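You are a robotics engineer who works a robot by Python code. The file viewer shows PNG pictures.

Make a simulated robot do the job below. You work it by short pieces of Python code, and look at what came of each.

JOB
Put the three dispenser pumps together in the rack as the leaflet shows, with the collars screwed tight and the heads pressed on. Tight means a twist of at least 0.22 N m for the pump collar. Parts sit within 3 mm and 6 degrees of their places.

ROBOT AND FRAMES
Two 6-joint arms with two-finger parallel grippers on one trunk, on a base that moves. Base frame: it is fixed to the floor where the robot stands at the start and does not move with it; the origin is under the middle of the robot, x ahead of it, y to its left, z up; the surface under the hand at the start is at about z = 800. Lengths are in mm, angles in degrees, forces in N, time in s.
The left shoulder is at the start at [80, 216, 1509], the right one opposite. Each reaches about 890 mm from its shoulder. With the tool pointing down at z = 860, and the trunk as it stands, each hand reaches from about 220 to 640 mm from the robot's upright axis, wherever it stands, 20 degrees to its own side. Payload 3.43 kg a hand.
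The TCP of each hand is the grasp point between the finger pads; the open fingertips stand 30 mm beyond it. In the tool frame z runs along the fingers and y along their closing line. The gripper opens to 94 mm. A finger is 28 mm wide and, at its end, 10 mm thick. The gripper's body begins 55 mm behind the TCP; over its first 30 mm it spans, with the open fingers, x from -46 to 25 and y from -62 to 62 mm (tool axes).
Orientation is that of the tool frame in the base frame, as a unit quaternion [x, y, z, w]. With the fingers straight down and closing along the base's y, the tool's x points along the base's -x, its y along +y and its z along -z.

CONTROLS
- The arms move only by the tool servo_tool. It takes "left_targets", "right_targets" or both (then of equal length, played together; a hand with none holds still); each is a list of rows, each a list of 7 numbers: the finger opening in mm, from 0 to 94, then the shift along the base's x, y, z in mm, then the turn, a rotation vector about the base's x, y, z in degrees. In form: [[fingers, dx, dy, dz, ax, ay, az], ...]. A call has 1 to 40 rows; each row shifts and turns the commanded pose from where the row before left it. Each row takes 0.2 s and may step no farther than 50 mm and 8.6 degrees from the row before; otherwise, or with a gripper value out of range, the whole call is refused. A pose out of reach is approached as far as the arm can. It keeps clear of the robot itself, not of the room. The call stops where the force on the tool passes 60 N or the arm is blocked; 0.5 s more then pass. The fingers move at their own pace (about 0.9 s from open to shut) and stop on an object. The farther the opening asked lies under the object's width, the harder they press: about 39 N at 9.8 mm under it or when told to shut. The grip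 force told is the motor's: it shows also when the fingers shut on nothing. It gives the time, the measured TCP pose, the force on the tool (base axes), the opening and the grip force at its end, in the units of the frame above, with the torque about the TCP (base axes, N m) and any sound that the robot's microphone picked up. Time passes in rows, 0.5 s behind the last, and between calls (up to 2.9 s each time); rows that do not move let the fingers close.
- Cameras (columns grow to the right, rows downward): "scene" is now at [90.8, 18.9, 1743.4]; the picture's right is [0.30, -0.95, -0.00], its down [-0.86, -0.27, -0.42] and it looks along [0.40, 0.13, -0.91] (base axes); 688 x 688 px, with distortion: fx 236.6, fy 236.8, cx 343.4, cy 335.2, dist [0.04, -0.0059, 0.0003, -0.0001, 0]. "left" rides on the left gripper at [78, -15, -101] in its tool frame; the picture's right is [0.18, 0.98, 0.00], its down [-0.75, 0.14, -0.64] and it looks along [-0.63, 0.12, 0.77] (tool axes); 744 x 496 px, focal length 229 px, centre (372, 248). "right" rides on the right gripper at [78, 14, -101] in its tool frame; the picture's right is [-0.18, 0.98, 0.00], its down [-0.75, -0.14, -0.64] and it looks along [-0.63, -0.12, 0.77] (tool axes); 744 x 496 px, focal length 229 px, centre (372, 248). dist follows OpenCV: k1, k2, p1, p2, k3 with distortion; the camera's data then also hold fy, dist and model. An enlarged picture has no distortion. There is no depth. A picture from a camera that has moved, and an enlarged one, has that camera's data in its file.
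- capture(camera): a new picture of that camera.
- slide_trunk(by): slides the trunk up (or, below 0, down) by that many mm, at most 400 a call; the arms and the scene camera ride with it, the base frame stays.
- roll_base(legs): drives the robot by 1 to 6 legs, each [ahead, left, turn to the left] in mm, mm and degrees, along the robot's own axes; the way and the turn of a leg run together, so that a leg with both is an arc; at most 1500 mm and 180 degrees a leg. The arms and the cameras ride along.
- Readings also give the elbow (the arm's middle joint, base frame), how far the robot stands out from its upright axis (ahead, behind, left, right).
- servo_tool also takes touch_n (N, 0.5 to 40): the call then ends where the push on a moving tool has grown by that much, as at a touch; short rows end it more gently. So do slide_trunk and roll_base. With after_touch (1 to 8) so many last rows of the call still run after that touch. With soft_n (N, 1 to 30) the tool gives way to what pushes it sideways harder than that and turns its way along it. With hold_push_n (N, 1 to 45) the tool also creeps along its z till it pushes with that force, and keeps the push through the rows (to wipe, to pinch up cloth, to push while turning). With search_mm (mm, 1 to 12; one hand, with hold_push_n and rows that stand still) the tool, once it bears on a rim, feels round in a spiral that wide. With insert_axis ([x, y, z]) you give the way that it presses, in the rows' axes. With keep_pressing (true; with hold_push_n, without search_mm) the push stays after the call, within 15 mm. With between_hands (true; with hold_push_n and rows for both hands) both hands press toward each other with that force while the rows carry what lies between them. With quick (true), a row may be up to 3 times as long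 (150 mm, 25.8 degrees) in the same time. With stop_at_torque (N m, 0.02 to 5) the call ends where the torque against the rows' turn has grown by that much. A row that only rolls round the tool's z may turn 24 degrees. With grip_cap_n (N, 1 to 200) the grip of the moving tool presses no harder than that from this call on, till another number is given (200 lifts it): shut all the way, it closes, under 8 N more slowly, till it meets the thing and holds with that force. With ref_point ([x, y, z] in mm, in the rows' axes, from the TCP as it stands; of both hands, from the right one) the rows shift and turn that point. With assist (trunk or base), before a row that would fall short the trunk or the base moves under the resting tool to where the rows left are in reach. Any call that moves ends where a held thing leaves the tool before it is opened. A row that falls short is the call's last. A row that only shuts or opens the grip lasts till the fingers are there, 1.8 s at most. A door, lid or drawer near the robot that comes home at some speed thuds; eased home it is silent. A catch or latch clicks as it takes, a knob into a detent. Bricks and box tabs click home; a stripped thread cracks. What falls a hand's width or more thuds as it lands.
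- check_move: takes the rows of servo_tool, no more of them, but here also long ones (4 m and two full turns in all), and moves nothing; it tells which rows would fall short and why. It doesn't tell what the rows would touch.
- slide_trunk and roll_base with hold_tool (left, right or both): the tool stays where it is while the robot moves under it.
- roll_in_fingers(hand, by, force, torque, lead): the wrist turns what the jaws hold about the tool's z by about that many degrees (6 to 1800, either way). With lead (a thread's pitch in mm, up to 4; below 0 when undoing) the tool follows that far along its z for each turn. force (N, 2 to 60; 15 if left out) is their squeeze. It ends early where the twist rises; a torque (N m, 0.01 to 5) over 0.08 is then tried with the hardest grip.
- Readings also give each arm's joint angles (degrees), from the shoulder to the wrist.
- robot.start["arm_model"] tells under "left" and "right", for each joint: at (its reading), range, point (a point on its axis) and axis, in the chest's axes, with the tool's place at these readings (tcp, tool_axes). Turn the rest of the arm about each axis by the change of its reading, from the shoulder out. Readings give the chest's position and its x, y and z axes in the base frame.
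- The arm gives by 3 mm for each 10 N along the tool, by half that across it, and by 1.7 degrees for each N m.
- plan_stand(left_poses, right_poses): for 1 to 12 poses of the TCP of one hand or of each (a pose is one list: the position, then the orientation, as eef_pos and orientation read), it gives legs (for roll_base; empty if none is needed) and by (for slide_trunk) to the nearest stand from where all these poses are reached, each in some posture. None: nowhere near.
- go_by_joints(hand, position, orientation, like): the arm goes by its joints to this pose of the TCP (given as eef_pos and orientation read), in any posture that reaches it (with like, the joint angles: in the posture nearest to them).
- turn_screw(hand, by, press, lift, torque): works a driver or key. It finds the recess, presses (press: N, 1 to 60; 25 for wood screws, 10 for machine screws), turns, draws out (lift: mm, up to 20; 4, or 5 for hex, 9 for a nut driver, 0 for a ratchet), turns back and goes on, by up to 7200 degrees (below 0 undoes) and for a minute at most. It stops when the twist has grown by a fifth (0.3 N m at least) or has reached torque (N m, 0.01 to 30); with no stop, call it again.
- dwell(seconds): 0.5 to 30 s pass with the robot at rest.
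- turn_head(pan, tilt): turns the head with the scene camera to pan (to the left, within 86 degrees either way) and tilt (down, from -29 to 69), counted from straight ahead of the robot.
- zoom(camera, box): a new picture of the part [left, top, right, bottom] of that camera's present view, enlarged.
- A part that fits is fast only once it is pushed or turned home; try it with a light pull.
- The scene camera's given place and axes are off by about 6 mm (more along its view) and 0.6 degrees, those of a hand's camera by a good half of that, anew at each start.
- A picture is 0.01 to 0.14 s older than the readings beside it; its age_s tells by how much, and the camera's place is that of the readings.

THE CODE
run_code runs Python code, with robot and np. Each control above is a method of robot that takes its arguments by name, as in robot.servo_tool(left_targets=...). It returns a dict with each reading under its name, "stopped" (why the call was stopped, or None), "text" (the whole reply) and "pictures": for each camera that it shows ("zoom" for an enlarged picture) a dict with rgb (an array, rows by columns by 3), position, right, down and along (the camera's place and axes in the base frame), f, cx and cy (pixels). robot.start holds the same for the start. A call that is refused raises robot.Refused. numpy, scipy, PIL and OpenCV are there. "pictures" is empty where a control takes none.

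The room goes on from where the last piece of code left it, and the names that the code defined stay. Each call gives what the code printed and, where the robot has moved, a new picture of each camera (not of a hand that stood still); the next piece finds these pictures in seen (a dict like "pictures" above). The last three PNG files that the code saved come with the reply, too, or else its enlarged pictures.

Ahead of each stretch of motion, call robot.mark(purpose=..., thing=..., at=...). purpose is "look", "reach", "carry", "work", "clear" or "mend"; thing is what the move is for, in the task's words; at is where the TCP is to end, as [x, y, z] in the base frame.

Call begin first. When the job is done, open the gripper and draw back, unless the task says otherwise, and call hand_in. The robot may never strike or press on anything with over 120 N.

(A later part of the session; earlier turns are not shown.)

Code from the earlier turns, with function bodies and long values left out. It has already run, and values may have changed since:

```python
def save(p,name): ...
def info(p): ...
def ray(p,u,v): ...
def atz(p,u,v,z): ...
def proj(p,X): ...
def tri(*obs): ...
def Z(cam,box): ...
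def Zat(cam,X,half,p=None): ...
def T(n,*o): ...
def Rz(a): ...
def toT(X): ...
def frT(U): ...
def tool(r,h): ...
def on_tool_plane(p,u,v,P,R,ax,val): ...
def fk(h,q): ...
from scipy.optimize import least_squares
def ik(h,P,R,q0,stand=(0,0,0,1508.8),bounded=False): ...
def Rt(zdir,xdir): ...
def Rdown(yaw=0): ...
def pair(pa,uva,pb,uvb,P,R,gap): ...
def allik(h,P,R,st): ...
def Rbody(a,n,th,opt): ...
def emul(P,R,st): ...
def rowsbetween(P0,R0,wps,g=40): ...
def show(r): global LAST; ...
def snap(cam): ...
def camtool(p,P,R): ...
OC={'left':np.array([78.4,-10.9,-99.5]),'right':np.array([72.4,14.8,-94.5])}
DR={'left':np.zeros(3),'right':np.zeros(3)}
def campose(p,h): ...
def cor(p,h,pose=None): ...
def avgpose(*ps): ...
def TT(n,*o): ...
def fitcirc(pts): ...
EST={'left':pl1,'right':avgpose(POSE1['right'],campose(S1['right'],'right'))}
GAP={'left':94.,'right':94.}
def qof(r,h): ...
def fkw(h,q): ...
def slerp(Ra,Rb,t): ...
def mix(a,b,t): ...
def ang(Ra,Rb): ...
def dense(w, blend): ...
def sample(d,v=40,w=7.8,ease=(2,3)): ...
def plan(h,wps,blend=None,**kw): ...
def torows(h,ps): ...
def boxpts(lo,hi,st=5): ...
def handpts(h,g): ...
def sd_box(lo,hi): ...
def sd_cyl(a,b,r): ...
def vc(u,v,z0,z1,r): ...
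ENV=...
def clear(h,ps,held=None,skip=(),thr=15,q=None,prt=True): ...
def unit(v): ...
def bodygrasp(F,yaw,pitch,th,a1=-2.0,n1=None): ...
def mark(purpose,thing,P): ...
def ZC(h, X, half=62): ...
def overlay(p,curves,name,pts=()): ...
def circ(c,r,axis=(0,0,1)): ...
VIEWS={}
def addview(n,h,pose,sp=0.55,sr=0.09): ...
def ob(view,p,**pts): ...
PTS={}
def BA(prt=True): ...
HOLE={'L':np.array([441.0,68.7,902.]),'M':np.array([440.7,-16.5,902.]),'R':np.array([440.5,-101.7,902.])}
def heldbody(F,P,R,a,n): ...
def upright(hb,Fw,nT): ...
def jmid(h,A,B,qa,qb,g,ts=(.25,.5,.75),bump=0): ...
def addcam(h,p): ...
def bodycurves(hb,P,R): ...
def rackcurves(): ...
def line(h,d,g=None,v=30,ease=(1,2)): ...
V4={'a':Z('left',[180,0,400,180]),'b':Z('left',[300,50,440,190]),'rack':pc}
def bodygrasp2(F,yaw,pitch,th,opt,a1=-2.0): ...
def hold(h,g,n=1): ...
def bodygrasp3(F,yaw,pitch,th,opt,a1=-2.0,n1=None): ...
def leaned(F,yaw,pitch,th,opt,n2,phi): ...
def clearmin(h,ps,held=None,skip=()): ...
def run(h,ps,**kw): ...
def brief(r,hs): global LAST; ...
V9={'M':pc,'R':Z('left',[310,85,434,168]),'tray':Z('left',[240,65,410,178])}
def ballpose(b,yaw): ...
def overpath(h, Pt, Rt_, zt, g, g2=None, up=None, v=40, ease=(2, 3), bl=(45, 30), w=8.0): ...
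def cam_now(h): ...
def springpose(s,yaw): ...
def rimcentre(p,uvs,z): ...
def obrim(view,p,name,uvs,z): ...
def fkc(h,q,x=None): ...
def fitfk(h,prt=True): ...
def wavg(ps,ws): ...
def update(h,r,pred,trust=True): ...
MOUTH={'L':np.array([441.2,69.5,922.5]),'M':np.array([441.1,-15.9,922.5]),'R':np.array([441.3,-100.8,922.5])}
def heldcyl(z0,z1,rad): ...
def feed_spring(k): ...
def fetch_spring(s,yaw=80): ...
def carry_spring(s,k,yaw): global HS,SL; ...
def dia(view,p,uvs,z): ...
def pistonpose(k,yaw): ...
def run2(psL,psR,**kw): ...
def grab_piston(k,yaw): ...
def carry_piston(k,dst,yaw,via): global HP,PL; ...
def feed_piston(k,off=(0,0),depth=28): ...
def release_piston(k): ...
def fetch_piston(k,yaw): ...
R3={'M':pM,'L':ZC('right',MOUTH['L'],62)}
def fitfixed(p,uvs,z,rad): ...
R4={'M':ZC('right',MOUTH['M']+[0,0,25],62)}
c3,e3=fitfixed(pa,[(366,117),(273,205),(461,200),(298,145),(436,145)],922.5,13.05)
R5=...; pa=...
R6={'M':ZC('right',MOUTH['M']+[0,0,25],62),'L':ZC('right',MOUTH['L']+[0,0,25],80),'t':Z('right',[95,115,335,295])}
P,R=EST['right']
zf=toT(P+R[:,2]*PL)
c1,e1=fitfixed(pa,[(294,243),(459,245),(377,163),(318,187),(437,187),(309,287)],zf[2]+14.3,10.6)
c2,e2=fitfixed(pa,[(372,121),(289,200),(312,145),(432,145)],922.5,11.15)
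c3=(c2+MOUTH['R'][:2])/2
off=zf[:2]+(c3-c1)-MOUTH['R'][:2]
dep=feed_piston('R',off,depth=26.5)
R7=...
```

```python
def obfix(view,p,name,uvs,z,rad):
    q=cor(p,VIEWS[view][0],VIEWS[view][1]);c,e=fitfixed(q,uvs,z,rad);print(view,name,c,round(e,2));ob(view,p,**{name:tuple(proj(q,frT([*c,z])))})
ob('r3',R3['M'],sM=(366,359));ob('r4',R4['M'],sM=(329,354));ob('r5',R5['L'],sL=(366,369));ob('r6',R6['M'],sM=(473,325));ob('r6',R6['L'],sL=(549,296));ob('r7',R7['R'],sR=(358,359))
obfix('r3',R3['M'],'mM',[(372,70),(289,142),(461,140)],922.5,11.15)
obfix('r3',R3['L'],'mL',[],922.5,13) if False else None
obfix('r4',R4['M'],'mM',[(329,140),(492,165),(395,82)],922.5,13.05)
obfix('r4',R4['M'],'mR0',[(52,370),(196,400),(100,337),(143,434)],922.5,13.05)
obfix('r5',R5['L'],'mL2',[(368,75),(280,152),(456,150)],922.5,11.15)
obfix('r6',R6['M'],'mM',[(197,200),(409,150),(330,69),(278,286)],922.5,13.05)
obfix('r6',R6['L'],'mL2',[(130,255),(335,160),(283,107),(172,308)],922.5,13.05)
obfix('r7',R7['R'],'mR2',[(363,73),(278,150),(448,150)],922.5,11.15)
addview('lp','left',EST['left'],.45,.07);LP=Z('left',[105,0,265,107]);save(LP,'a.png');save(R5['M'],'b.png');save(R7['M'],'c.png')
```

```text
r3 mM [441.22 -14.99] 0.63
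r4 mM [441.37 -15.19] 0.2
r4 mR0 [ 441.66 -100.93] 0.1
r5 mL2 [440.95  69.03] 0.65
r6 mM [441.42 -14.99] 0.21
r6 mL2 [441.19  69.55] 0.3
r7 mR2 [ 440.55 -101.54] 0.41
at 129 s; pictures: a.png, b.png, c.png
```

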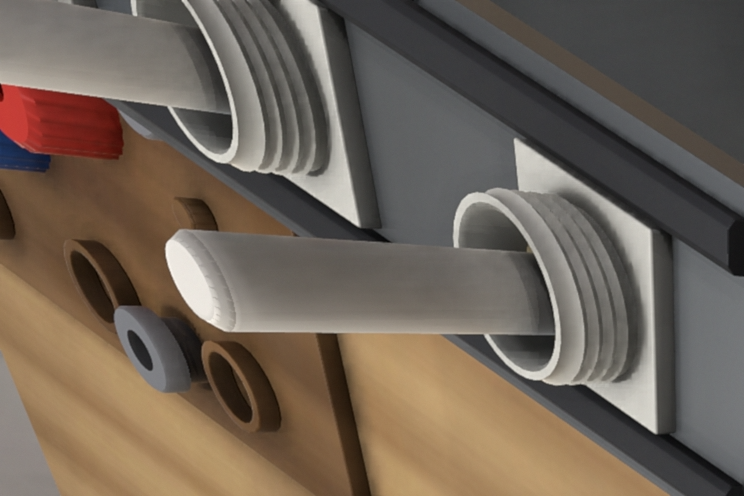

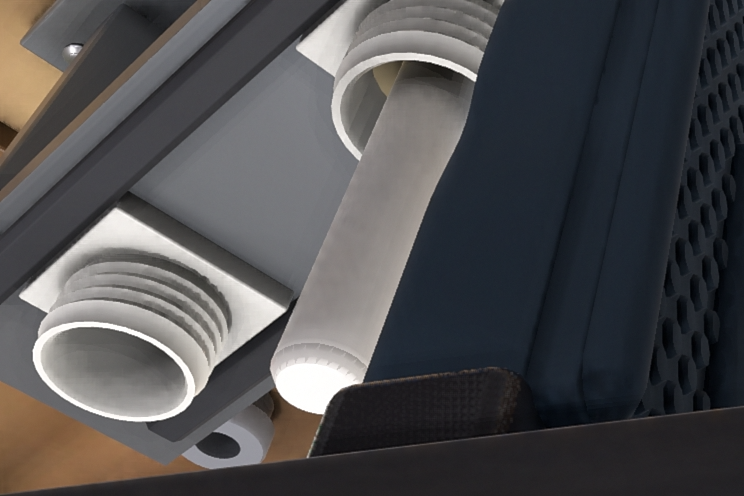

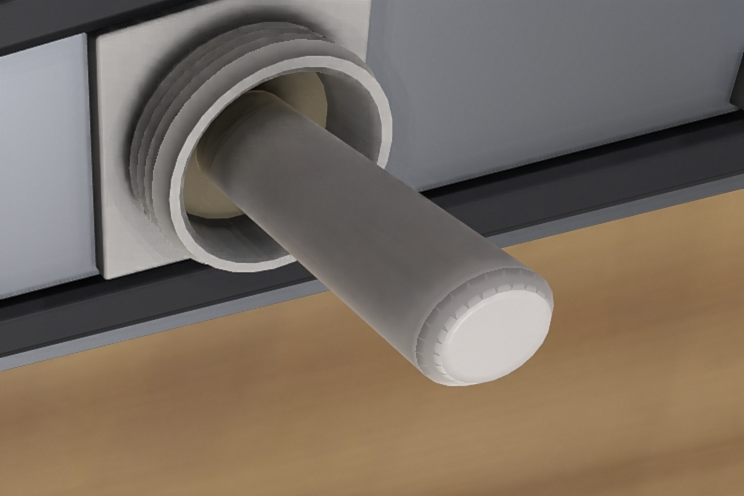

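```python
ob('lp',LP,sL=(190,279),buB=(139,349));obfix('lp',LP,'mL2',[(453,235),(478,191),(562,330),(535,380),(490,345),(530,230)],922.5,13.05)
ob('r7',R7['M'],sM=(497,337));ob('r5',R5['M'],sM=(316,388))
PO=BA(False);print(OC['right'],DR['right'])
for n in('sL','sM','mM','mL2','buA','buB','buC'): print(n,PTS[n])
print([(v,toT(PO[v][0]-VIEWS[v][1][0])) for v in('r3','r4','r5','r6','r7','lp')])
zs_=(PTS['sL'][2]+PTS['sM'][2])/2
q=cor(R7['R'],'right',PO['r7']);print('sR',toT(atz(q,358,359,zs_)),'mR',fitfixed(q,[(363,73),(278,150),(448,150)],922.5,11.15),fitcirc([toT(atz(q,u,v,zs_))for u,v in[(316,359),(401,359),(358,323),(358,395)]]),(413-303)/q['f']*((frT([441,-101,zs_-4])-q['position'])@q['along']))
q=cor(V9['R'],'left',PO['l9'])
B0=PTS['buA'];overlay(q,[circ([*B0[:2],z],r_) for z,r_ in[(825.2,13),(818,13),(807.5,10)]],'ov.png')
q=cor(V4['b'],'left',PO['l4']);H0=PTS['hG'];C0=PTS['cR']
overlay(q,[circ([*B0[:2],z],r_) for z,r_ in[(825.2,13),(818,13),(807.5,10)]]+[circ([*H0[:2],z],r_) for z,r_ in[(838,15),(828,15),(807.5,9)]]+[circ([*C0[:2],z],r_) for z,r_ in[(833,19),(807.5,19)]],'ov2.png')
```

```text
lp mL2 [442.02  69.25] 0.85
[ 73.04  14.95 -95.94] [ 0.1  -0.05  0.  ]
sL [441.82  68.83 971.61]
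sM [440.94 -15.47 971.68]
mM [441.44 -15.54 922.66]
mL2 [441.46  68.99 922.47]
buA [ 513.88 -247.26  825.19]
buB [ 610.56 -292.02  825.52]
buC [ 512.62 -422.07  825.67]
[('r3', array([ 0.14, -0.07, -0.06])), ('r4', array([-0.02, -0.06,  0.07])), ('r5', array([0.1 , 0.09, 0.18])), ('r6', array([-0.1 , -0.42, -0.22])), ('r7', array([0.06, 0.22, 0.17])), ('lp', array([-0.33, -0.13, -0.05]))]
sR [ 441.18 -101.74  971.65] mR (array([ 440.98, -101.38]), np.float64(0.45132241072149526)) (array([ 441.29, -101.72]), np.float64(4.5489951468183705), np.float64(0.05259694427764302)) 11.889339806270693
at 129 s; pictures: ov.png, ov2.png
```

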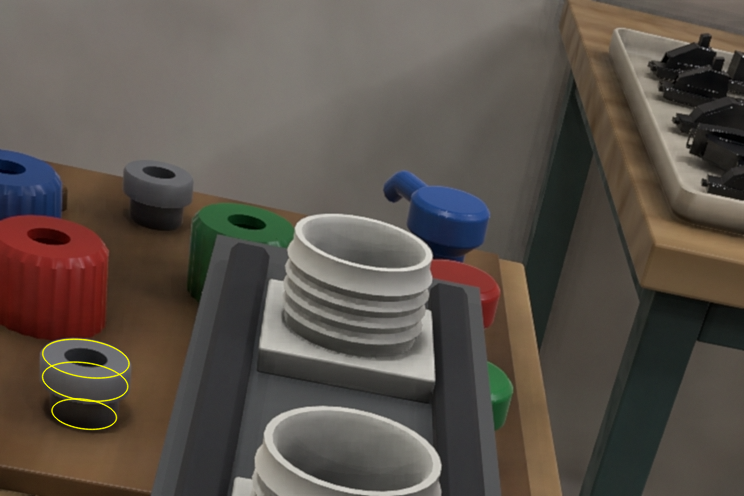

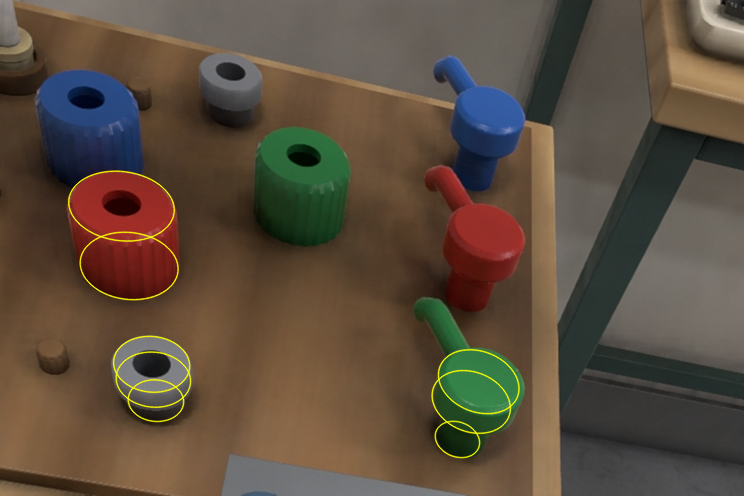

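```python
EST['right']=PO['r7']
STEM={'L':np.array([441.8,68.8,971.6]),'M':np.array([441.0,-15.5,971.6]),'R':np.array([441.2,-101.7,971.6])}
MOUTH={'L':np.array([441.4,69.0,922.5]),'M':np.array([441.4,-15.5,922.5]),'R':np.array([441.0,-101.3,922.5])}
for k in STEM: ENV['stem'+k]=vc(*STEM[k][:2],900,971.7,6.2)
def fetch(k,ztip,yaw,gopen,gshut,thing,lift=None,via=None,zt=1020):
    Pg=frT([*PTS[k][:2],ztip+30]);Rg=Rdown(yaw);P0,R0=EST['right'];T0=toT(P0);g0=GAP['right']
    top=max(zt,T0[2]);w=[(frT([*T0[:2],top]),R0,g0),(frT([(T0[0]+PTS[k][0])/2 if T0[1]<-60 else 470,min(T0[1]-50,-175),top-5]),slerp(R0,Rg,.6),gopen),(Pg+[0,0,75],Rg,gopen),(Pg+[0,0,15],Rg,gopen),(Pg,Rg,gopen)]
    ps=plan('right',w,blend=[12,60,45,5,0],v=42,ease=(2,4))
    Q=clear('right',ps,thr=12);assert Q[:,4].min()>-114 and Q[:,6].max()<.5
    assert clearmin('right',ps,skip=(k,))>2.5
    mark('reach',thing,Pg);return run('right',ps+[(Pg,Rg,gopen),(Pg,Rg,gshut)])
def carry(k,dst,yaw,g,rad,thing,gapz=16,zend=None):
    global HL,HH
    HL=toT(EST['right'][0])[2]-807.5;HH=heldcyl(HL-32,HL,rad) if k[0]=='h' else heldcyl(HL-(18 if k[0]=='b' else 26),HL,rad);del ENV[k]
    P0,R0=EST['right'];Rt_=Rdown(yaw);Pt=frT(STEM[dst]+[0,0,HL+gapz]);zt=toT(Pt)[2]
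    w=[(P0+[0,0,110],R0,g),(frT([470,-190,zt+3]),slerp(R0,Rt_,.7),g),(Pt+frT([4,-25,3]),Rt_,g),(Pt,Rt_,g)]
    ps=plan('right',w,blend=[55,50,20,0],v=40,ease=(2,4))
    Q=clear('right',ps,held=HH,thr=14);assert Q[:,4].min()>-114.5 and Q[:,6].max()<.5
    assert clearmin('right',ps[2:],HH)>8
    mark('carry',thing,frT([*STEM[dst][:2],zend+HL]));return run('right',ps)
r=fetch('buA',819.2,-5,42,20,'bush')
if 23<r['right_finger_gap']<27:
    r=carry('buA','L',-15,20,13,'bush',zend=912)
    P,R=EST['right'];pa=ZC('right',STEM['L']+[0,0,5],62)
    overlay(pa,[circ(MOUTH['L'],13),circ(STEM['L'],4.55),circ(STEM['L']-[0,0,3],6)]+[circ(toT(P+R[:,2]*(HL-17.8)),r_) for r_ in(13,6.5)],'ov.png');save(pa,'a.png')
```

```text
11 rows; clearances {('finger', 'stemR'): (7.3, 1), ('finger', 'buA'): (7.8, 10), ('finger', 'trayR'): (11.5, 10)} 
 qmin [ -21.58   -0.57   68.96   -0.   -110.47    2.7     0.  ] 
 qmax [  2.46   8.93 110.17   0.04 -77.9   27.02   0.  ] 
 qend [  2.46   8.93  68.96  -0.   -77.9    2.7    0.  ] max dq 7.574593011740333
right vs plan: eef [-1.61  1.27 -0.8 ] cam [ 0.7   0.85 -0.04] fk [-0.35  0.43  0.26] rot [ 0.   -0.04  0.41]
right T [ 513.56 -246.68  849.16] gap 26.2 grip 25.3 F(T) [-0.07  1.08  0.2 ] M(T) [-0.03  0.02  0.  ] q [  2.4   8.4  69.9   0.  -78.3   2.4]
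stopped: None t 132.7 []
15 rows; clearances {('held', 'table'): (11.9, 0), ('held', 'trayR'): (6.2, 0)} 
 qmin [ -42.74    1.85   72.38    0.   -112.67    2.44    0.  ] 
 qmax [  2.38  14.77 110.67   0.01 -80.5   57.9    0.  ] 
 qend [ -42.74   14.77   93.79    0.01 -108.56   57.9     0.  ] max dq 8.171940734010107
right vs plan: eef [-0.79  1.27  0.54] cam [-0.94  1.51  0.15] fk [-0.6   0.82  0.34] rot [-0.13  0.08  0.09]
right T [ 441.21   69.68 1029.54] gap 26.2 grip 25.3 F(T) [ 0.16 -0.16 -0.3 ] M(T) [ 0.02 -0.01  0.01] q [ -43.    14.8   94.     0.  -109.    58.1]
stopped: None t 136.1 []
at 136 s; pictures: scene, right, ov.png, a.png
```

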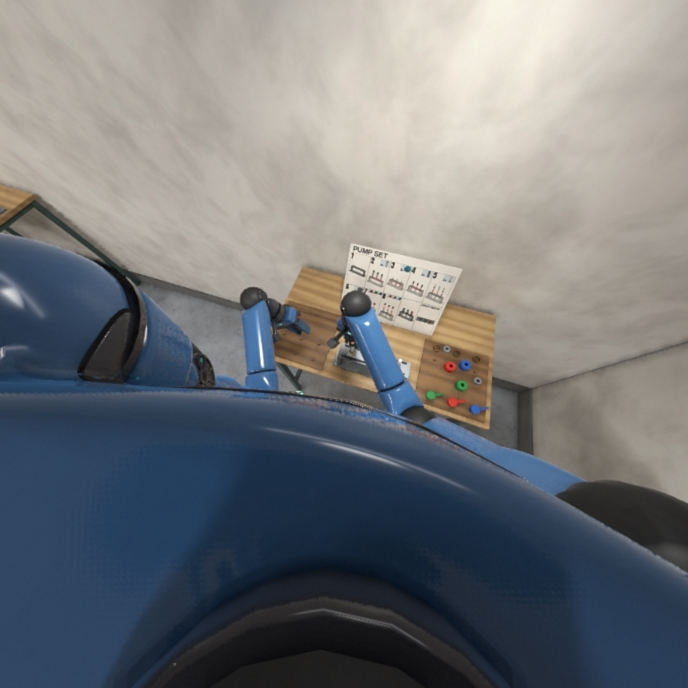

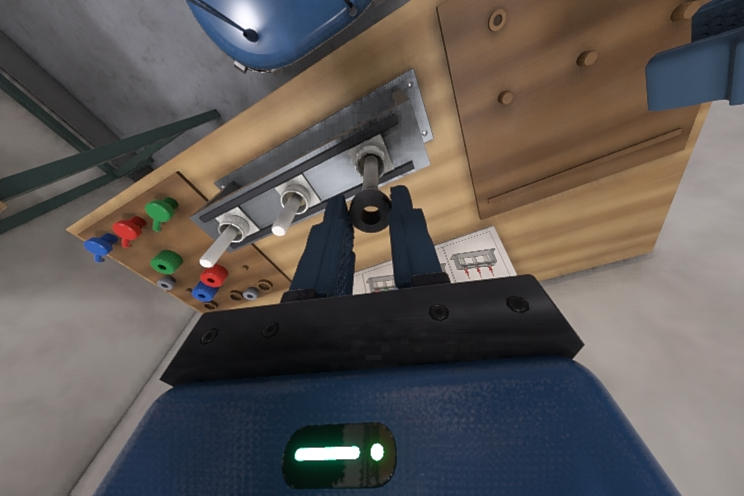

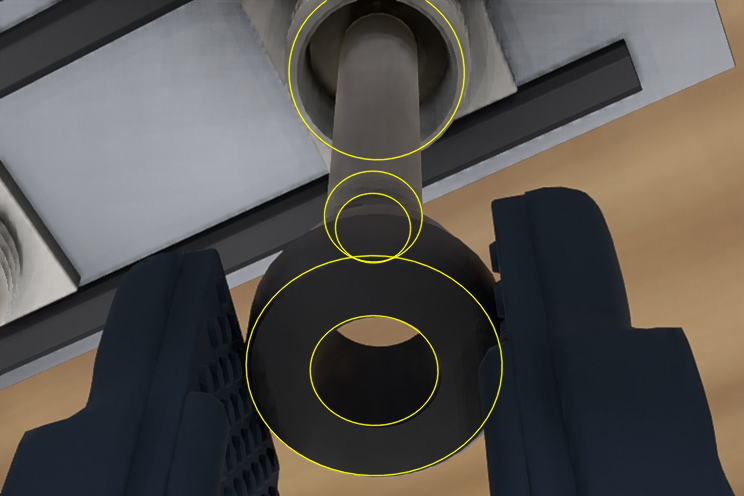

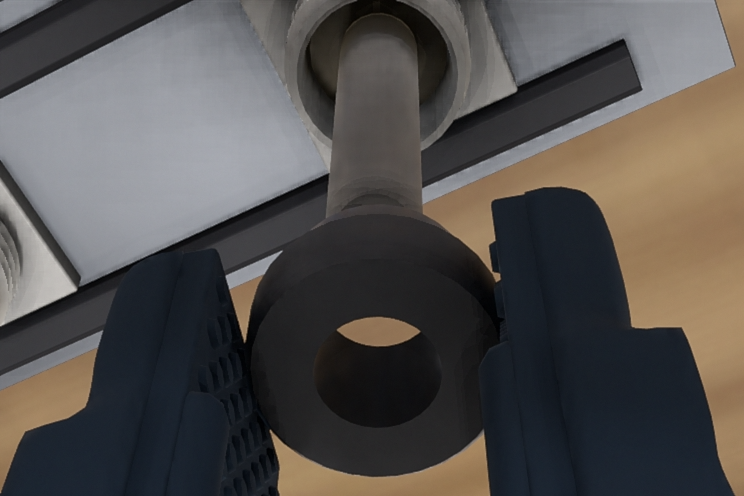

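```python
def slide_on(k,g,zfoot,offtool=(0,0),touch=6,n=15):
    P,R=EST['right'];foot=toT(P+R@np.array([*offtool,HL]));d=np.r_[STEM[k][:2]-foot[:2],0];print('correct',d)
    dm=np.r_[MOUTH[k][:2]-STEM[k][:2],0]*0.5
    P1=P+frT(d+[0,0,-4]);P2=P+frT(d+dm+[0,0,zfoot-foot[2]])
    ps=[(P1,R,g)]+[(P1+(P2-P1)*t,R,g) for t in np.linspace(0,1,n+1)[1:]]
    r=run('right',ps,touch_n=touch)
    P,R=EST['right'];z=toT(P+R[:,2]*HL)[2];print('foot z',z);return z
z=slide_on('L',20,908,(0,0.25))
save(ZC('right',MOUTH['L']+[0,0,15],70),'a.png');save(Z('left',[105,0,265,107]),'b.png')
```

```text
correct [ 0.57 -1.04  0.  ]
right vs plan: eef [ 1.95 -0.24  0.05] cam [ 1.25 -0.46  2.45] fk [ 0.86 -0.27  1.41] rot [-0.05  0.03  0.05]
right T [442.56  68.48 954.05] gap 26.1 grip 25.2 F(T) [0.22 0.66 1.8 ] M(T) [-0.02  0.02  0.  ] q [-42.8  13.6  82.1   0.  -95.9  57.9]
stopped: stopped in row 16 (right hand): the force on the tool changed by as much as was asked; the commanded pose now lies on the row's line, as far along as the tool got t 139.9 []
foot z 912.3836507187301
at 140 s; pictures: scene, right, a.png, b.png
```

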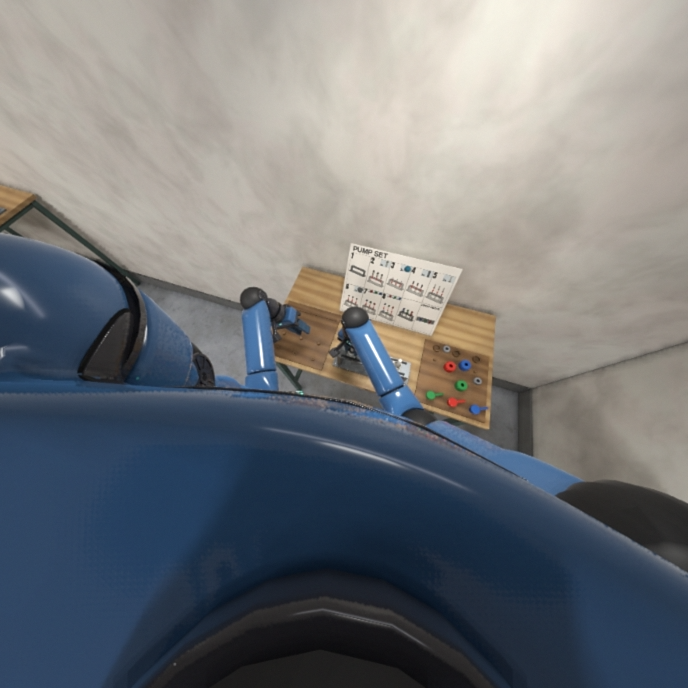

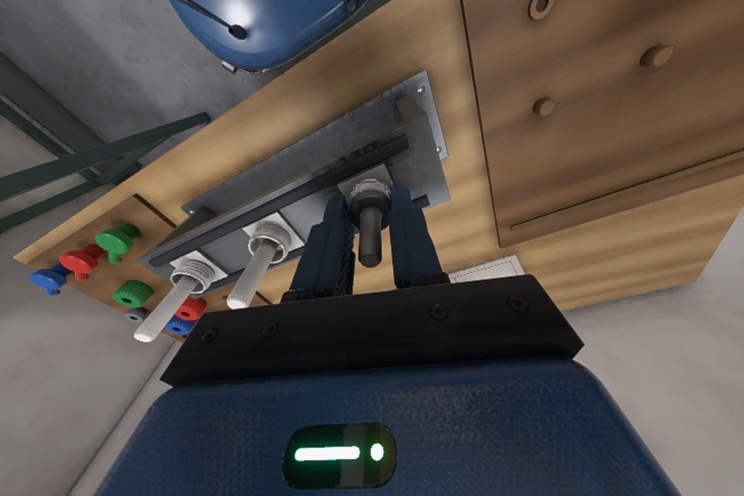

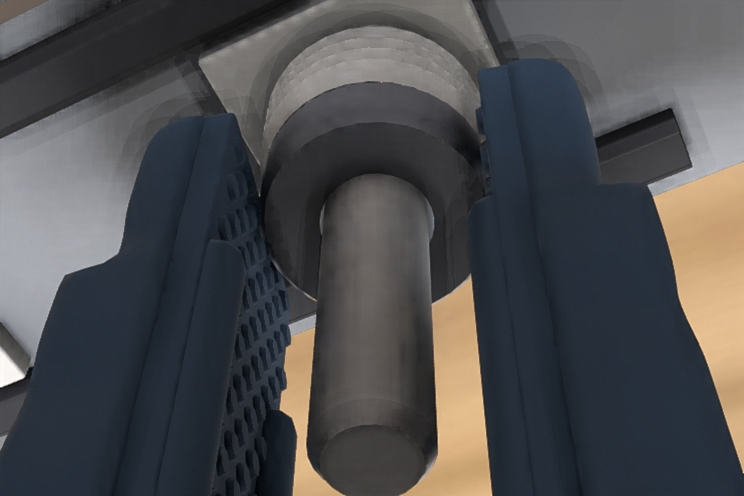

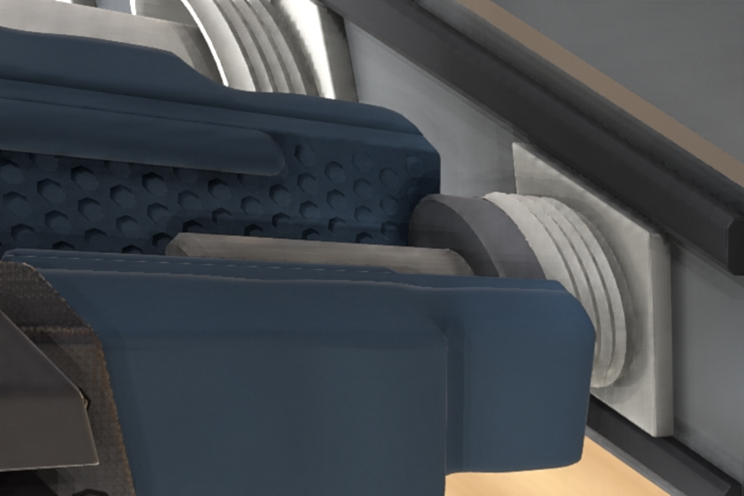

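```python
def release(thing,g):
    mark('clear',thing,EST['right'][0]);return run('right',hold('right',g))
def bush_check(k):
    P,R=EST['right'];pa=ZC('right',STEM[k]+[0,0,5],62)
    overlay(pa,[circ(MOUTH[k],13),circ(STEM[k],4.55),circ(STEM[k]-[0,0,3],6)]+[circ(toT(P+R[:,2]*(HL-17.8)),r_) for r_ in(13,6.5)],'ov.png');save(pa,'a.png');return pa
release('bush',42)
r=fetch('buB',819.2,-10,42,20,'bush')
if 23<r['right_finger_gap']<27:
    r=carry('buB','M',-15,20,13,'bush',zend=912);pa=bush_check('M')
    save(Z('left',[105,0,265,107]),'b.png')
```

```text
right vs plan: eef [ 1.23  0.14 -1.45] cam [ 0.48 -0.13  0.93] fk [ 0.32  0.38 -0.03] rot [-0.01  0.01  0.01]
right T [443.02  68.66 953.94] gap 42.2 grip 0.0 F(T) [ 0.09 -0.03 -0.1 ] M(T) [-0.02 -0.05 -0.01] q [-42.8  13.7  81.9   0.  -95.8  57.9]
stopped: None t 140.4 []
17 rows; clearances {('finger', 'bodyL'): (10.4, 0), ('finger', 'stemL'): (7.7, 2), ('finger', 'buB'): (7.7, 16), ('finger', 'spA'): (4.2, 16), ('finger', 'spB'): (4.2, 16), ('finger', 'trayR'): (11.5, 16)} 
 qmin [ -42.64    2.04   33.23   -0.06 -109.82    2.97    0.  ] 
 qmax [  7.19  31.92 107.21  -0.   -65.15  57.67   0.  ] 
 qend [  7.19  31.92  33.23  -0.   -65.15   2.97   0.  ] max dq 12.211011772688309
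right vs plan: eef [-0.47 -1.17  0.6 ] cam [-0.66 -0.88  2.1 ] fk [-0.36 -1.08  1.24] rot [ 0.1   0.06 -0.  ]
right T [ 610.2  -292.88  850.25] gap 24.9 grip 18.9 F(T) [ 0.48 -0.79  0.  ] M(T) [ 0.   -0.02 -0.01] q [  7.4  30.7  35.9   0.1 -66.7   2.8]
stopped: None t 145.0 []
15 rows; clearances {('finger', 'spA'): (11.7, 0), ('held', 'table'): (11.8, 0), ('held', 'trayR'): (6.1, 0), ('held', 'spA'): (9.8, 0)} 
 qmin [ -33.66    1.83   40.59    0.01 -113.      2.81    0.  ] 
 qmax [  7.32  29.36 111.02   0.07 -70.02  48.82   0.  ] 
 qend [ -33.66    6.66  104.79    0.01 -111.46   48.82    0.  ] max dq 11.601427793070513
right vs plan: eef [-0.27  0.66  1.45] cam [-0.1  -0.05  1.12] fk [0.33 0.56 0.85] rot [-0.14 -0.03 -0.16]
right T [ 441.08  -15.14 1031.21] gap 24.9 grip 18.5 F(T) [ 0.   -0.32 -0.4 ] M(T) [ 0.01 -0.01  0.04] q [ -33.9    6.7  105.1   -0.1 -111.9   49.2]
stopped: None t 148.4 []
at 148 s; pictures: scene, right, ov.png, a.png, b.png
```

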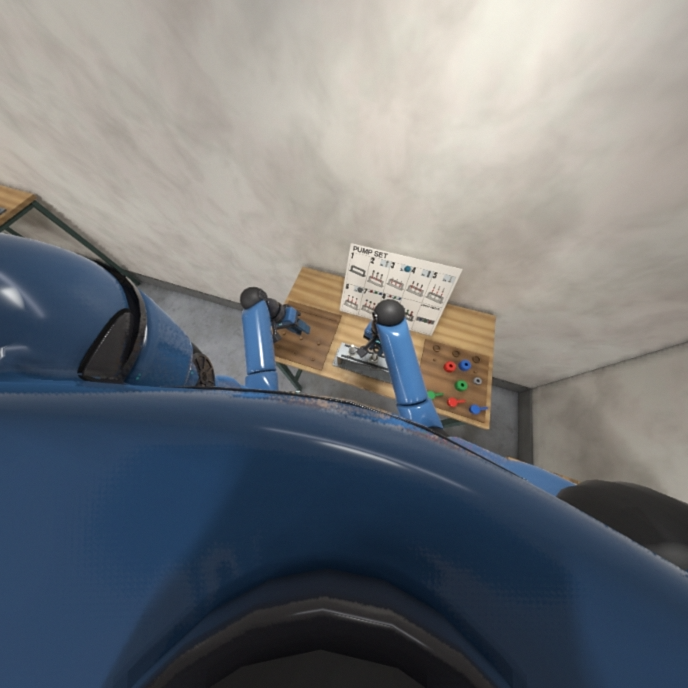

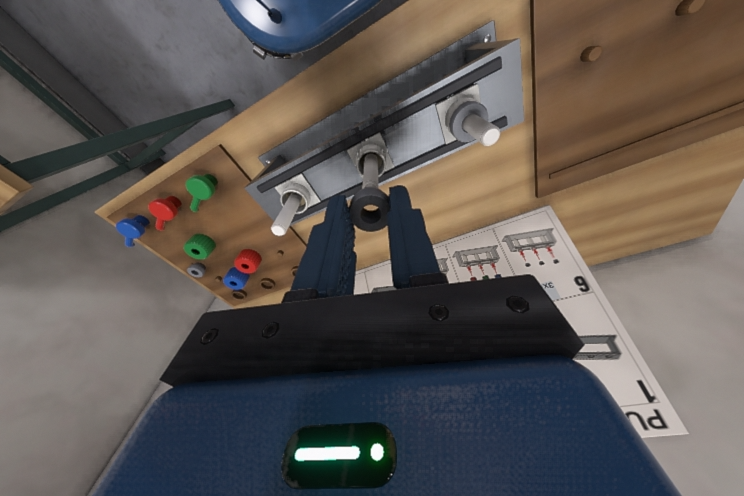

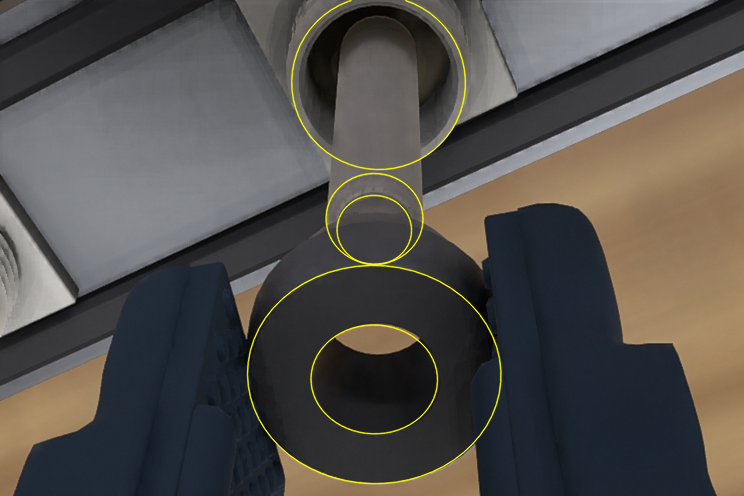

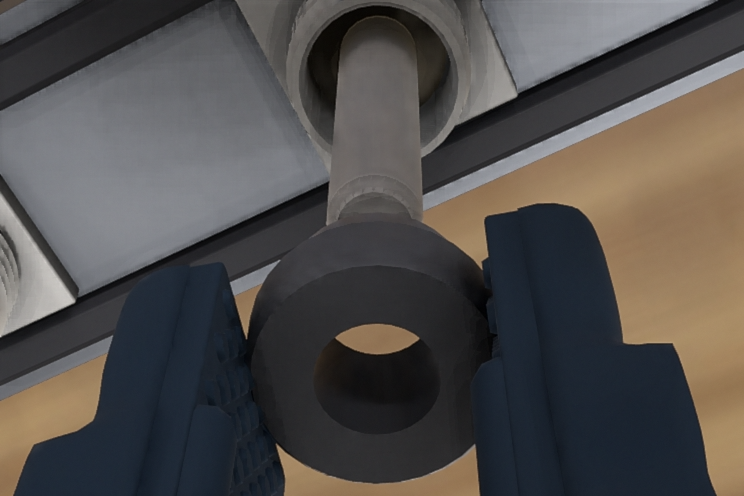

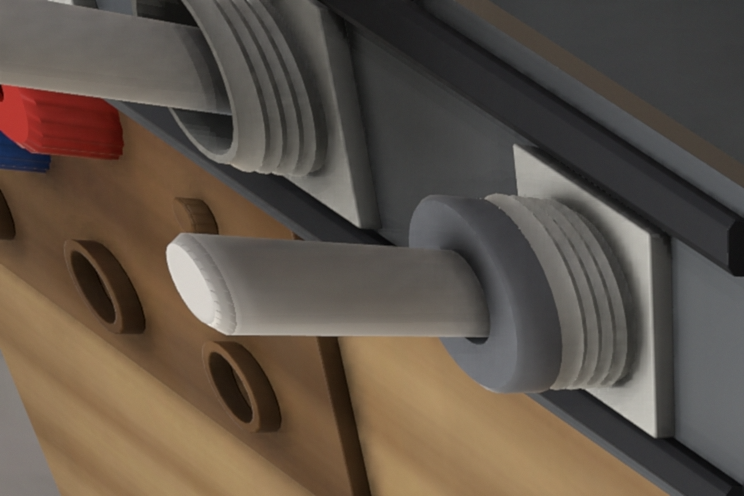

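```python
addview('r8','right',EST['right'],.45,.07);R8={'L':ZC('right',MOUTH['L']+[0,0,25],62),'R':ZC('right',MOUTH['R']+[0,0,25],62)}
z=slide_on('M',20,908,(0,0.25))
if z<914.5:
    pb=ZC('right',MOUTH['M']+[0,0,15],70)
    release('bush',42)
    r=fetch('buC',819.2,0,42,20,'bush')
    if 23<r['right_finger_gap']<27:
        R9={'t':Z('right',[330,20,744,296])};addview('r9','right',EST['right'],.45,.07)
        r=carry('buC','R',-5,20,13,'bush',zend=912,gapz=14);pa=bush_check('R')
        save(pb,'b.png')
```

```text
correct [-0.17 -0.52  0.  ]
right vs plan: eef [0.99 0.16 0.03] cam [ 1.59 -0.09  0.26] fk [ 1.17 -0.29  0.95] rot [ 0.02 -0.03  0.03]
right T [442.11 -15.78 954.55] gap 24.9 grip 18.8 F(T) [-0.06  0.13  1.2 ] M(T) [ 0.03 -0.02 -0.01] q [-33.7   4.9  93.5  -0.1 -98.4  49. ]
stopped: stopped in row 16 (right hand): the force on the tool changed by as much as was asked; the commanded pose now lies on the row's line, as far along as the tool got t 152.3 []
foot z 911.7999668998816
right vs plan: eef [-0.45 -1.05  0.35] cam [-1.58 -0.55  0.51] fk [-0.72  0.04  0.35] rot [ 0.01 -0.01  0.03]
right T [441.41 -16.05 954.87] gap 41.9 grip 0.0 F(T) [-0.13 -0.38  0.6 ] M(T) [-0.02 -0.02  0.  ] q [-33.8   4.8  93.6  -0.1 -98.4  49. ]
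stopped: None t 153.0 []
17 rows; clearances {('finger', 'bodyM'): (10.8, 0), ('finger', 'stemM'): (7.8, 2), ('finger', 'buC'): (7.6, 16), ('finger', 'trayR'): (11.5, 16)} 
 qmin [ -33.62    0.95   57.8    -0.1  -109.95  -25.83    0.  ] 
 qmax [ 25.99  16.95 108.37  -0.01 -74.76  48.83   0.  ] 
 qend [ 25.99  16.95  57.8   -0.01 -74.76 -25.83   0.  ] max dq 8.329104276521146
right vs plan: eef [-1.33  1.46  0.2 ] cam [-1.41  0.94  0.49] fk [-1.28  1.53  0.18] rot [ 0.04  0.06 -0.03]
right T [ 511.54 -420.94  849.41] gap 25.3 grip 21.0 F(T) [ 0.22  0.35 -0.8 ] M(T) [ 0.03 -0.01  0.01] q [ 26.   16.1  59.3   0.  -75.5 -25.8]
stopped: None t 157.4 []
14 rows; clearances {('held', 'table'): (12.1, 0), ('held', 'trayR'): (6.4, 0)} 
 qmin [ -21.75   -0.05   62.16   -0.   -112.73  -25.74    0.  ] 
 qmax [ 25.92  15.71 112.67   0.01 -77.93  26.91   0.  ] 
 qend [ -21.75    0.39  111.74    0.01 -112.13   26.91    0.  ] max dq 9.128482750692356
right vs plan: eef [-1.15 -0.54  0.09] cam [-0.59 -1.77  0.2 ] fk [-0.73 -0.82  0.05] rot [ 0.08 -0.18  0.25]
right T [ 440.55 -102.5  1027.58] gap 25.3 grip 21.3 F(T) [-0.16 -0.16  0.4 ] M(T) [-0.01  0.04  0.01] q [ -21.8    0.   112.4    0.  -112.3   26.7]
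stopped: None t 160.6 []
at 161 s; pictures: scene, right, ov.png, a.png, b.png
```

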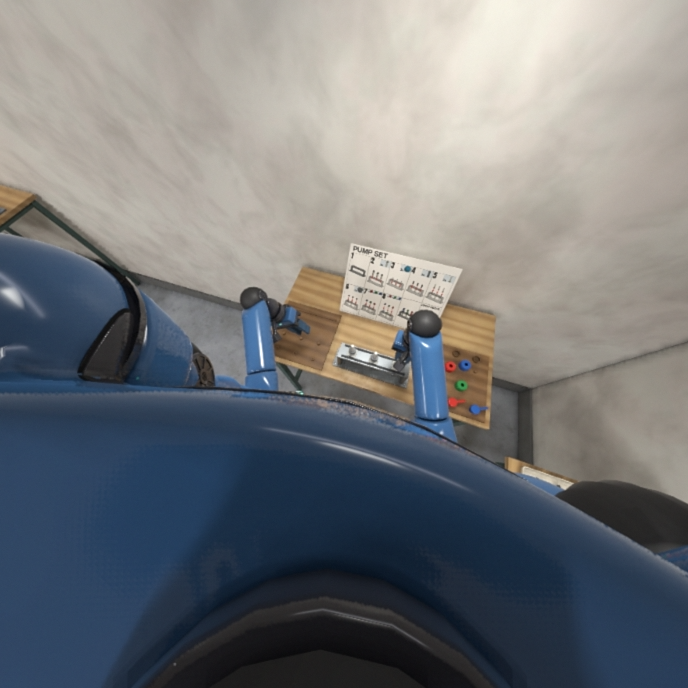

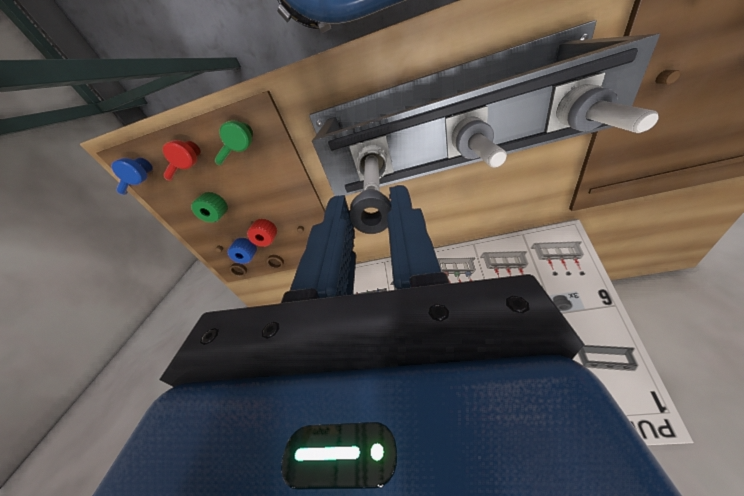

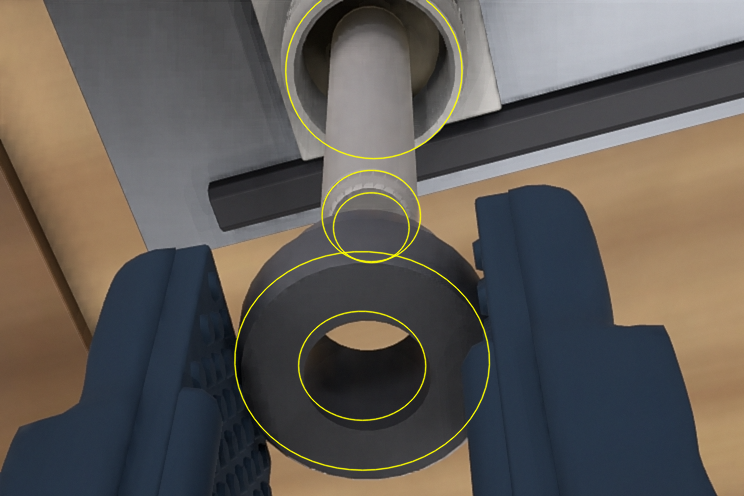

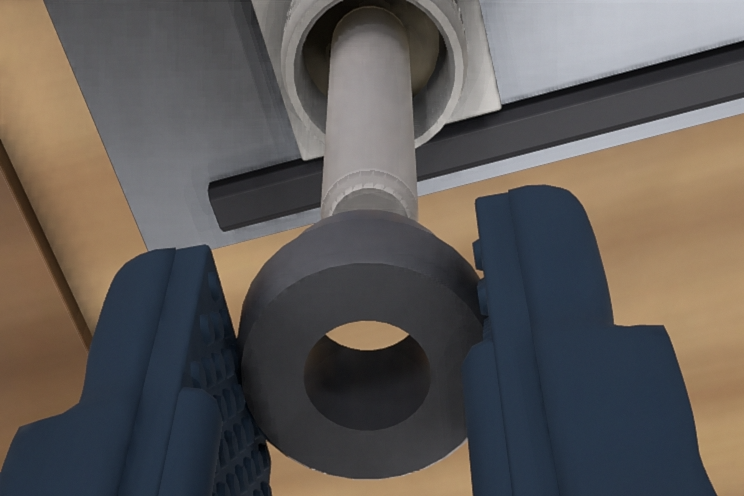

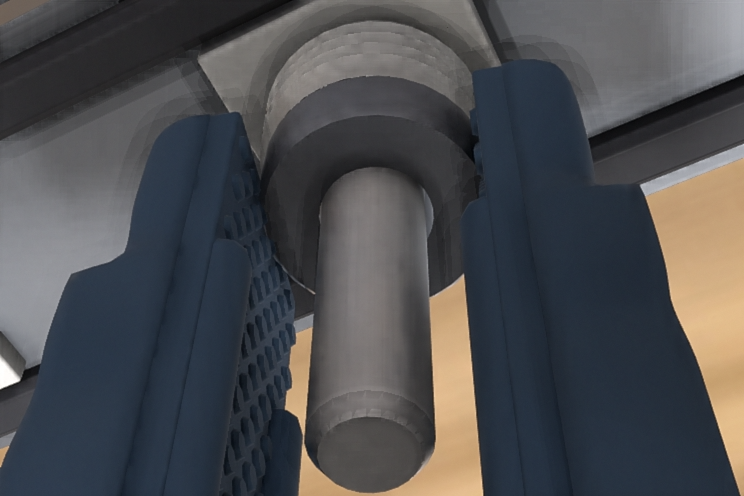

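```python
addview('r10','right',EST['right'],.45,.07);R10={'L':ZC('right',MOUTH['L']+[0,0,25],70),'M':ZC('right',MOUTH['M']+[0,0,25],62),'h':Z('right',[100,105,280,225])}
z=slide_on('R',20,908,(-1.1,0.6))
save(ZC('right',MOUTH['R']+[0,0,15],70),'a.png');save(R9['t'],'b.png');save(R10['h'],'c.png')
```

```text
correct [-0.61  0.24  0.  ]
right vs plan: eef [ 1.24  0.11 -0.05] cam [ 0.6  -0.38 -1.74] fk [ 0.41 -0.52 -1.55] rot [0.01 0.02 0.02]
right T [ 440.37 -102.35  954.52] gap 24.7 grip 19.3 F(T) [ 0.6  -0.09  0.  ] M(T) [ 0.   -0.02 -0.02] q [-21.8  -1.9 101.1   0.  -99.1  26.8]
stopped: stopped in row 16 (right hand): the force on the tool changed by as much as was asked; the commanded pose now lies on the row's line, as far along as the tool got t 164.5 []
foot z 912.6155993487611
at 164 s; pictures: scene, right, a.png, b.png, c.png
```

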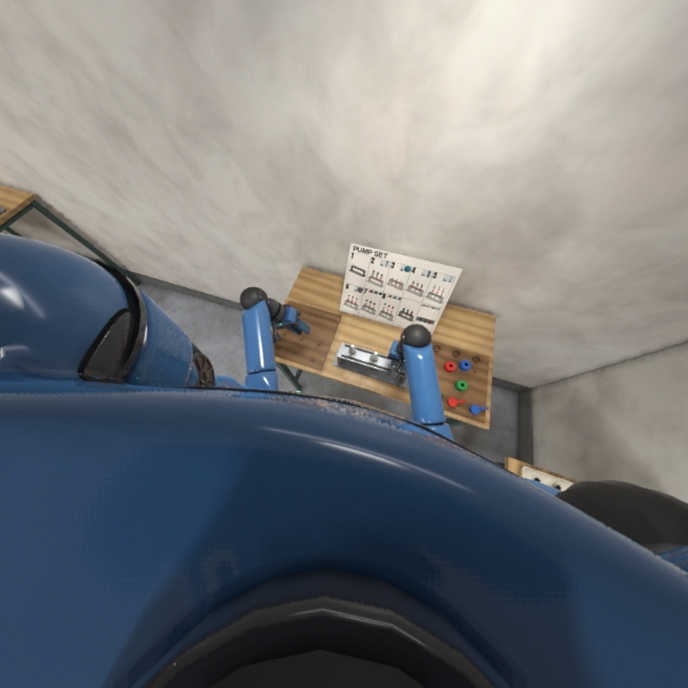

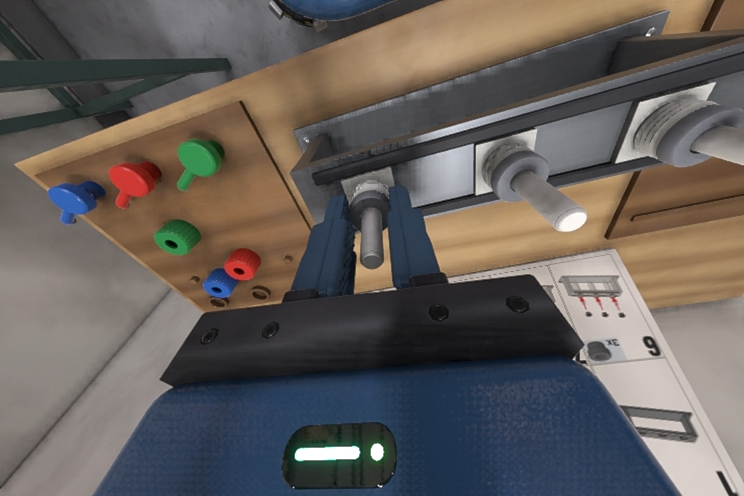

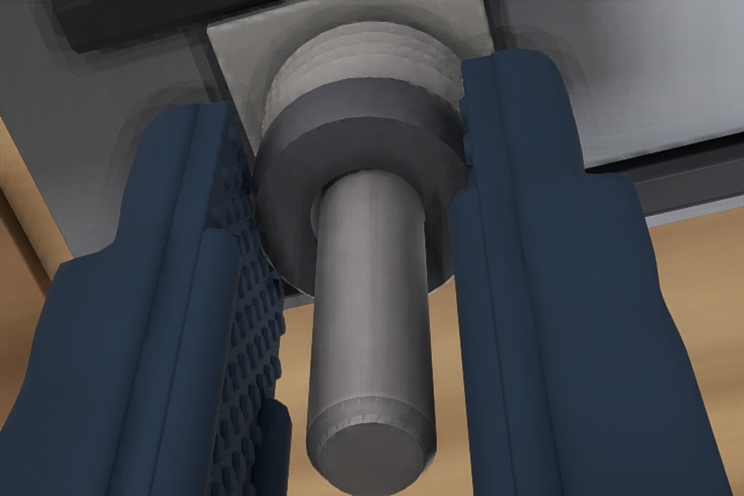

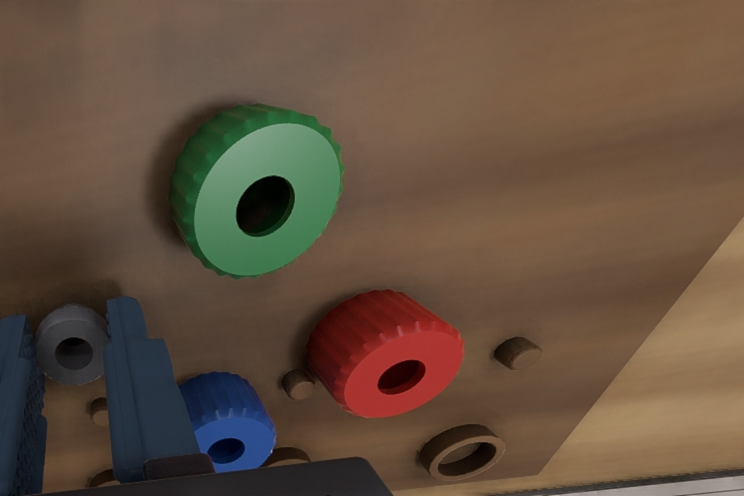

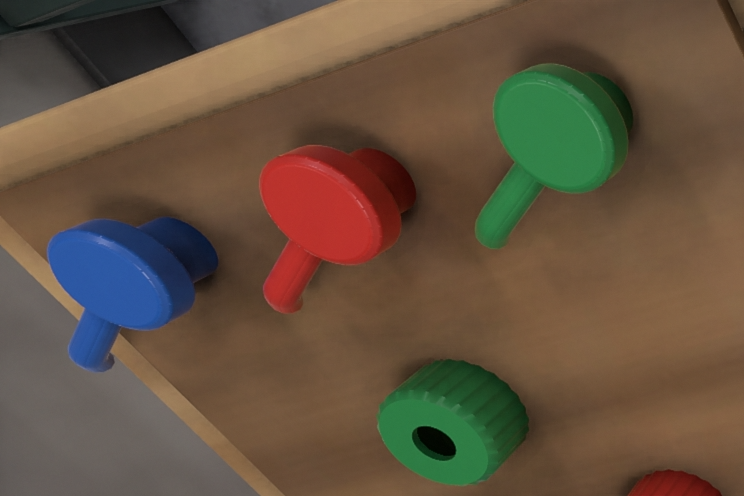

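```python
release('bush',44)
addview('r11','right',EST['right'],.45,.07);R11={'R':ZC('right',MOUTH['R']+[0,0,25],70),'M':ZC('right',MOUTH['M']+[0,0,25],75)}
ob('r9',R9['t'],cG=(265,205),cR=(401,377),cB=(225,451));ob('r10',R10['h'],cG=(434,442),hG=(550,134),hR=(314,209),hB=(104,277))
PO=BA(False)
for n in('cR','cG','cB','hR','hG','hB'): print(n,PTS[n])
ENV['peg2']=vc(552,-335.6,805,814,4.5)
for k in HOLE: ENV['body'+k]=vc(*MOUTH[k][:2],815,930.5,14)
def collar_check(k):
    P,R=EST['right'];pa=ZC('right',STEM[k]+[0,0,15],75)
    overlay(pa,[circ(MOUTH[k]+[0,0,7.7],13),circ(STEM[k]-[0,0,3],6)]+[circ(toT(P+R[:,2]*(HL-26)),r_) for r_ in(17.5,7)],'ov.png');save(pa,'a.png');return pa
r=fetch('cR',817,-60,54,33,'red collar')
if 35<r['right_finger_gap']<41:
    r=carry('cR','R',-20,33,20,'red collar',zend=918,gapz=14);pa=collar_check('R')
    save(R11['R'],'b.png')
```

```text
right vs plan: eef [0.85 0.46 0.58] cam [ 0.2  -0.05 -1.01] fk [ 0.81  0.14 -0.47] rot [ 0.02 -0.05  0.  ]
right T [ 440.93 -102.22  954.23] gap 44.0 grip 0.0 F(T) [-0.06 -0.19 -0.7 ] M(T) [ 0.03 -0.03 -0.02] q [-21.8  -1.8 101.    0.  -99.   26.8]
stopped: None t 165.2 []
cR [ 536.78 -314.31  833.01]
cG [ 474.07 -364.53  833.05]
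cB [ 562.01 -370.21  833.08]
hR [ 396.82 -336.14  837.98]
hG [ 397.42 -255.84  839.27]
hB [ 397.12 -415.87  837.71]
15 rows; clearances {('finger', 'bodyR'): (7.1, 0), ('finger', 'cR'): (6.9, 13), ('finger', 'trayR'): (9.3, 14)} 
 qmin [ -21.67   -1.45   60.47   -0.   -110.45   26.61    0.  ] 
 qmax [ 11.38  14.82 110.43   0.03 -75.3   48.77   0.  ] 
 qend [ 11.38  14.82  60.47  -0.   -75.3   48.77   0.  ] max dq 7.700593462311232
right vs plan: eef [-0.6  -1.42  0.7 ] cam [-0.38 -1.96  2.11] fk [ 0.13 -1.81  1.06] rot [ 0.16  0.3  -0.13]
right T [ 536.66 -315.74  847.99] gap 37.5 grip 18.5 F(T) [ 0.1 -1.3 -1.1] M(T) [ 0.01 -0.01  0.02] q [ 11.7  14.6  61.2   0.1 -76.1  48.6]
stopped: None t 169.3 []
12 rows; clearances {('held', 'table'): (11.9, 0), ('held', 'trayR'): (6.2, 0), ('held', 'peg2'): (2.2, 0)} 
 qmin [ -21.75   -0.11   64.21    0.01 -112.5    38.01    0.  ] 
 qmax [ 11.61  14.06 112.47   0.08 -78.54  48.64   0.  ] 
 qend [ -21.75    0.33  111.54    0.01 -111.88   41.9     0.  ] max dq 8.883817027670432
right vs plan: eef [-0.68  0.56  1.61] cam [0.13 0.74 0.87] fk [-0.89  0.41  0.5 ] rot [ 0.   -0.19 -0.03]
right T [ 440.7  -101.28 1026.77] gap 37.5 grip 18.5 F(T) [ 0.16  0.16 -0.1 ] M(T) [-0.02 -0.02 -0.02] q [ -22.     0.   112.2    0.  -112.1   42.2]
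stopped: None t 172.2 []
at 172 s; pictures: scene, right, ov.png, a.png, b.png
```

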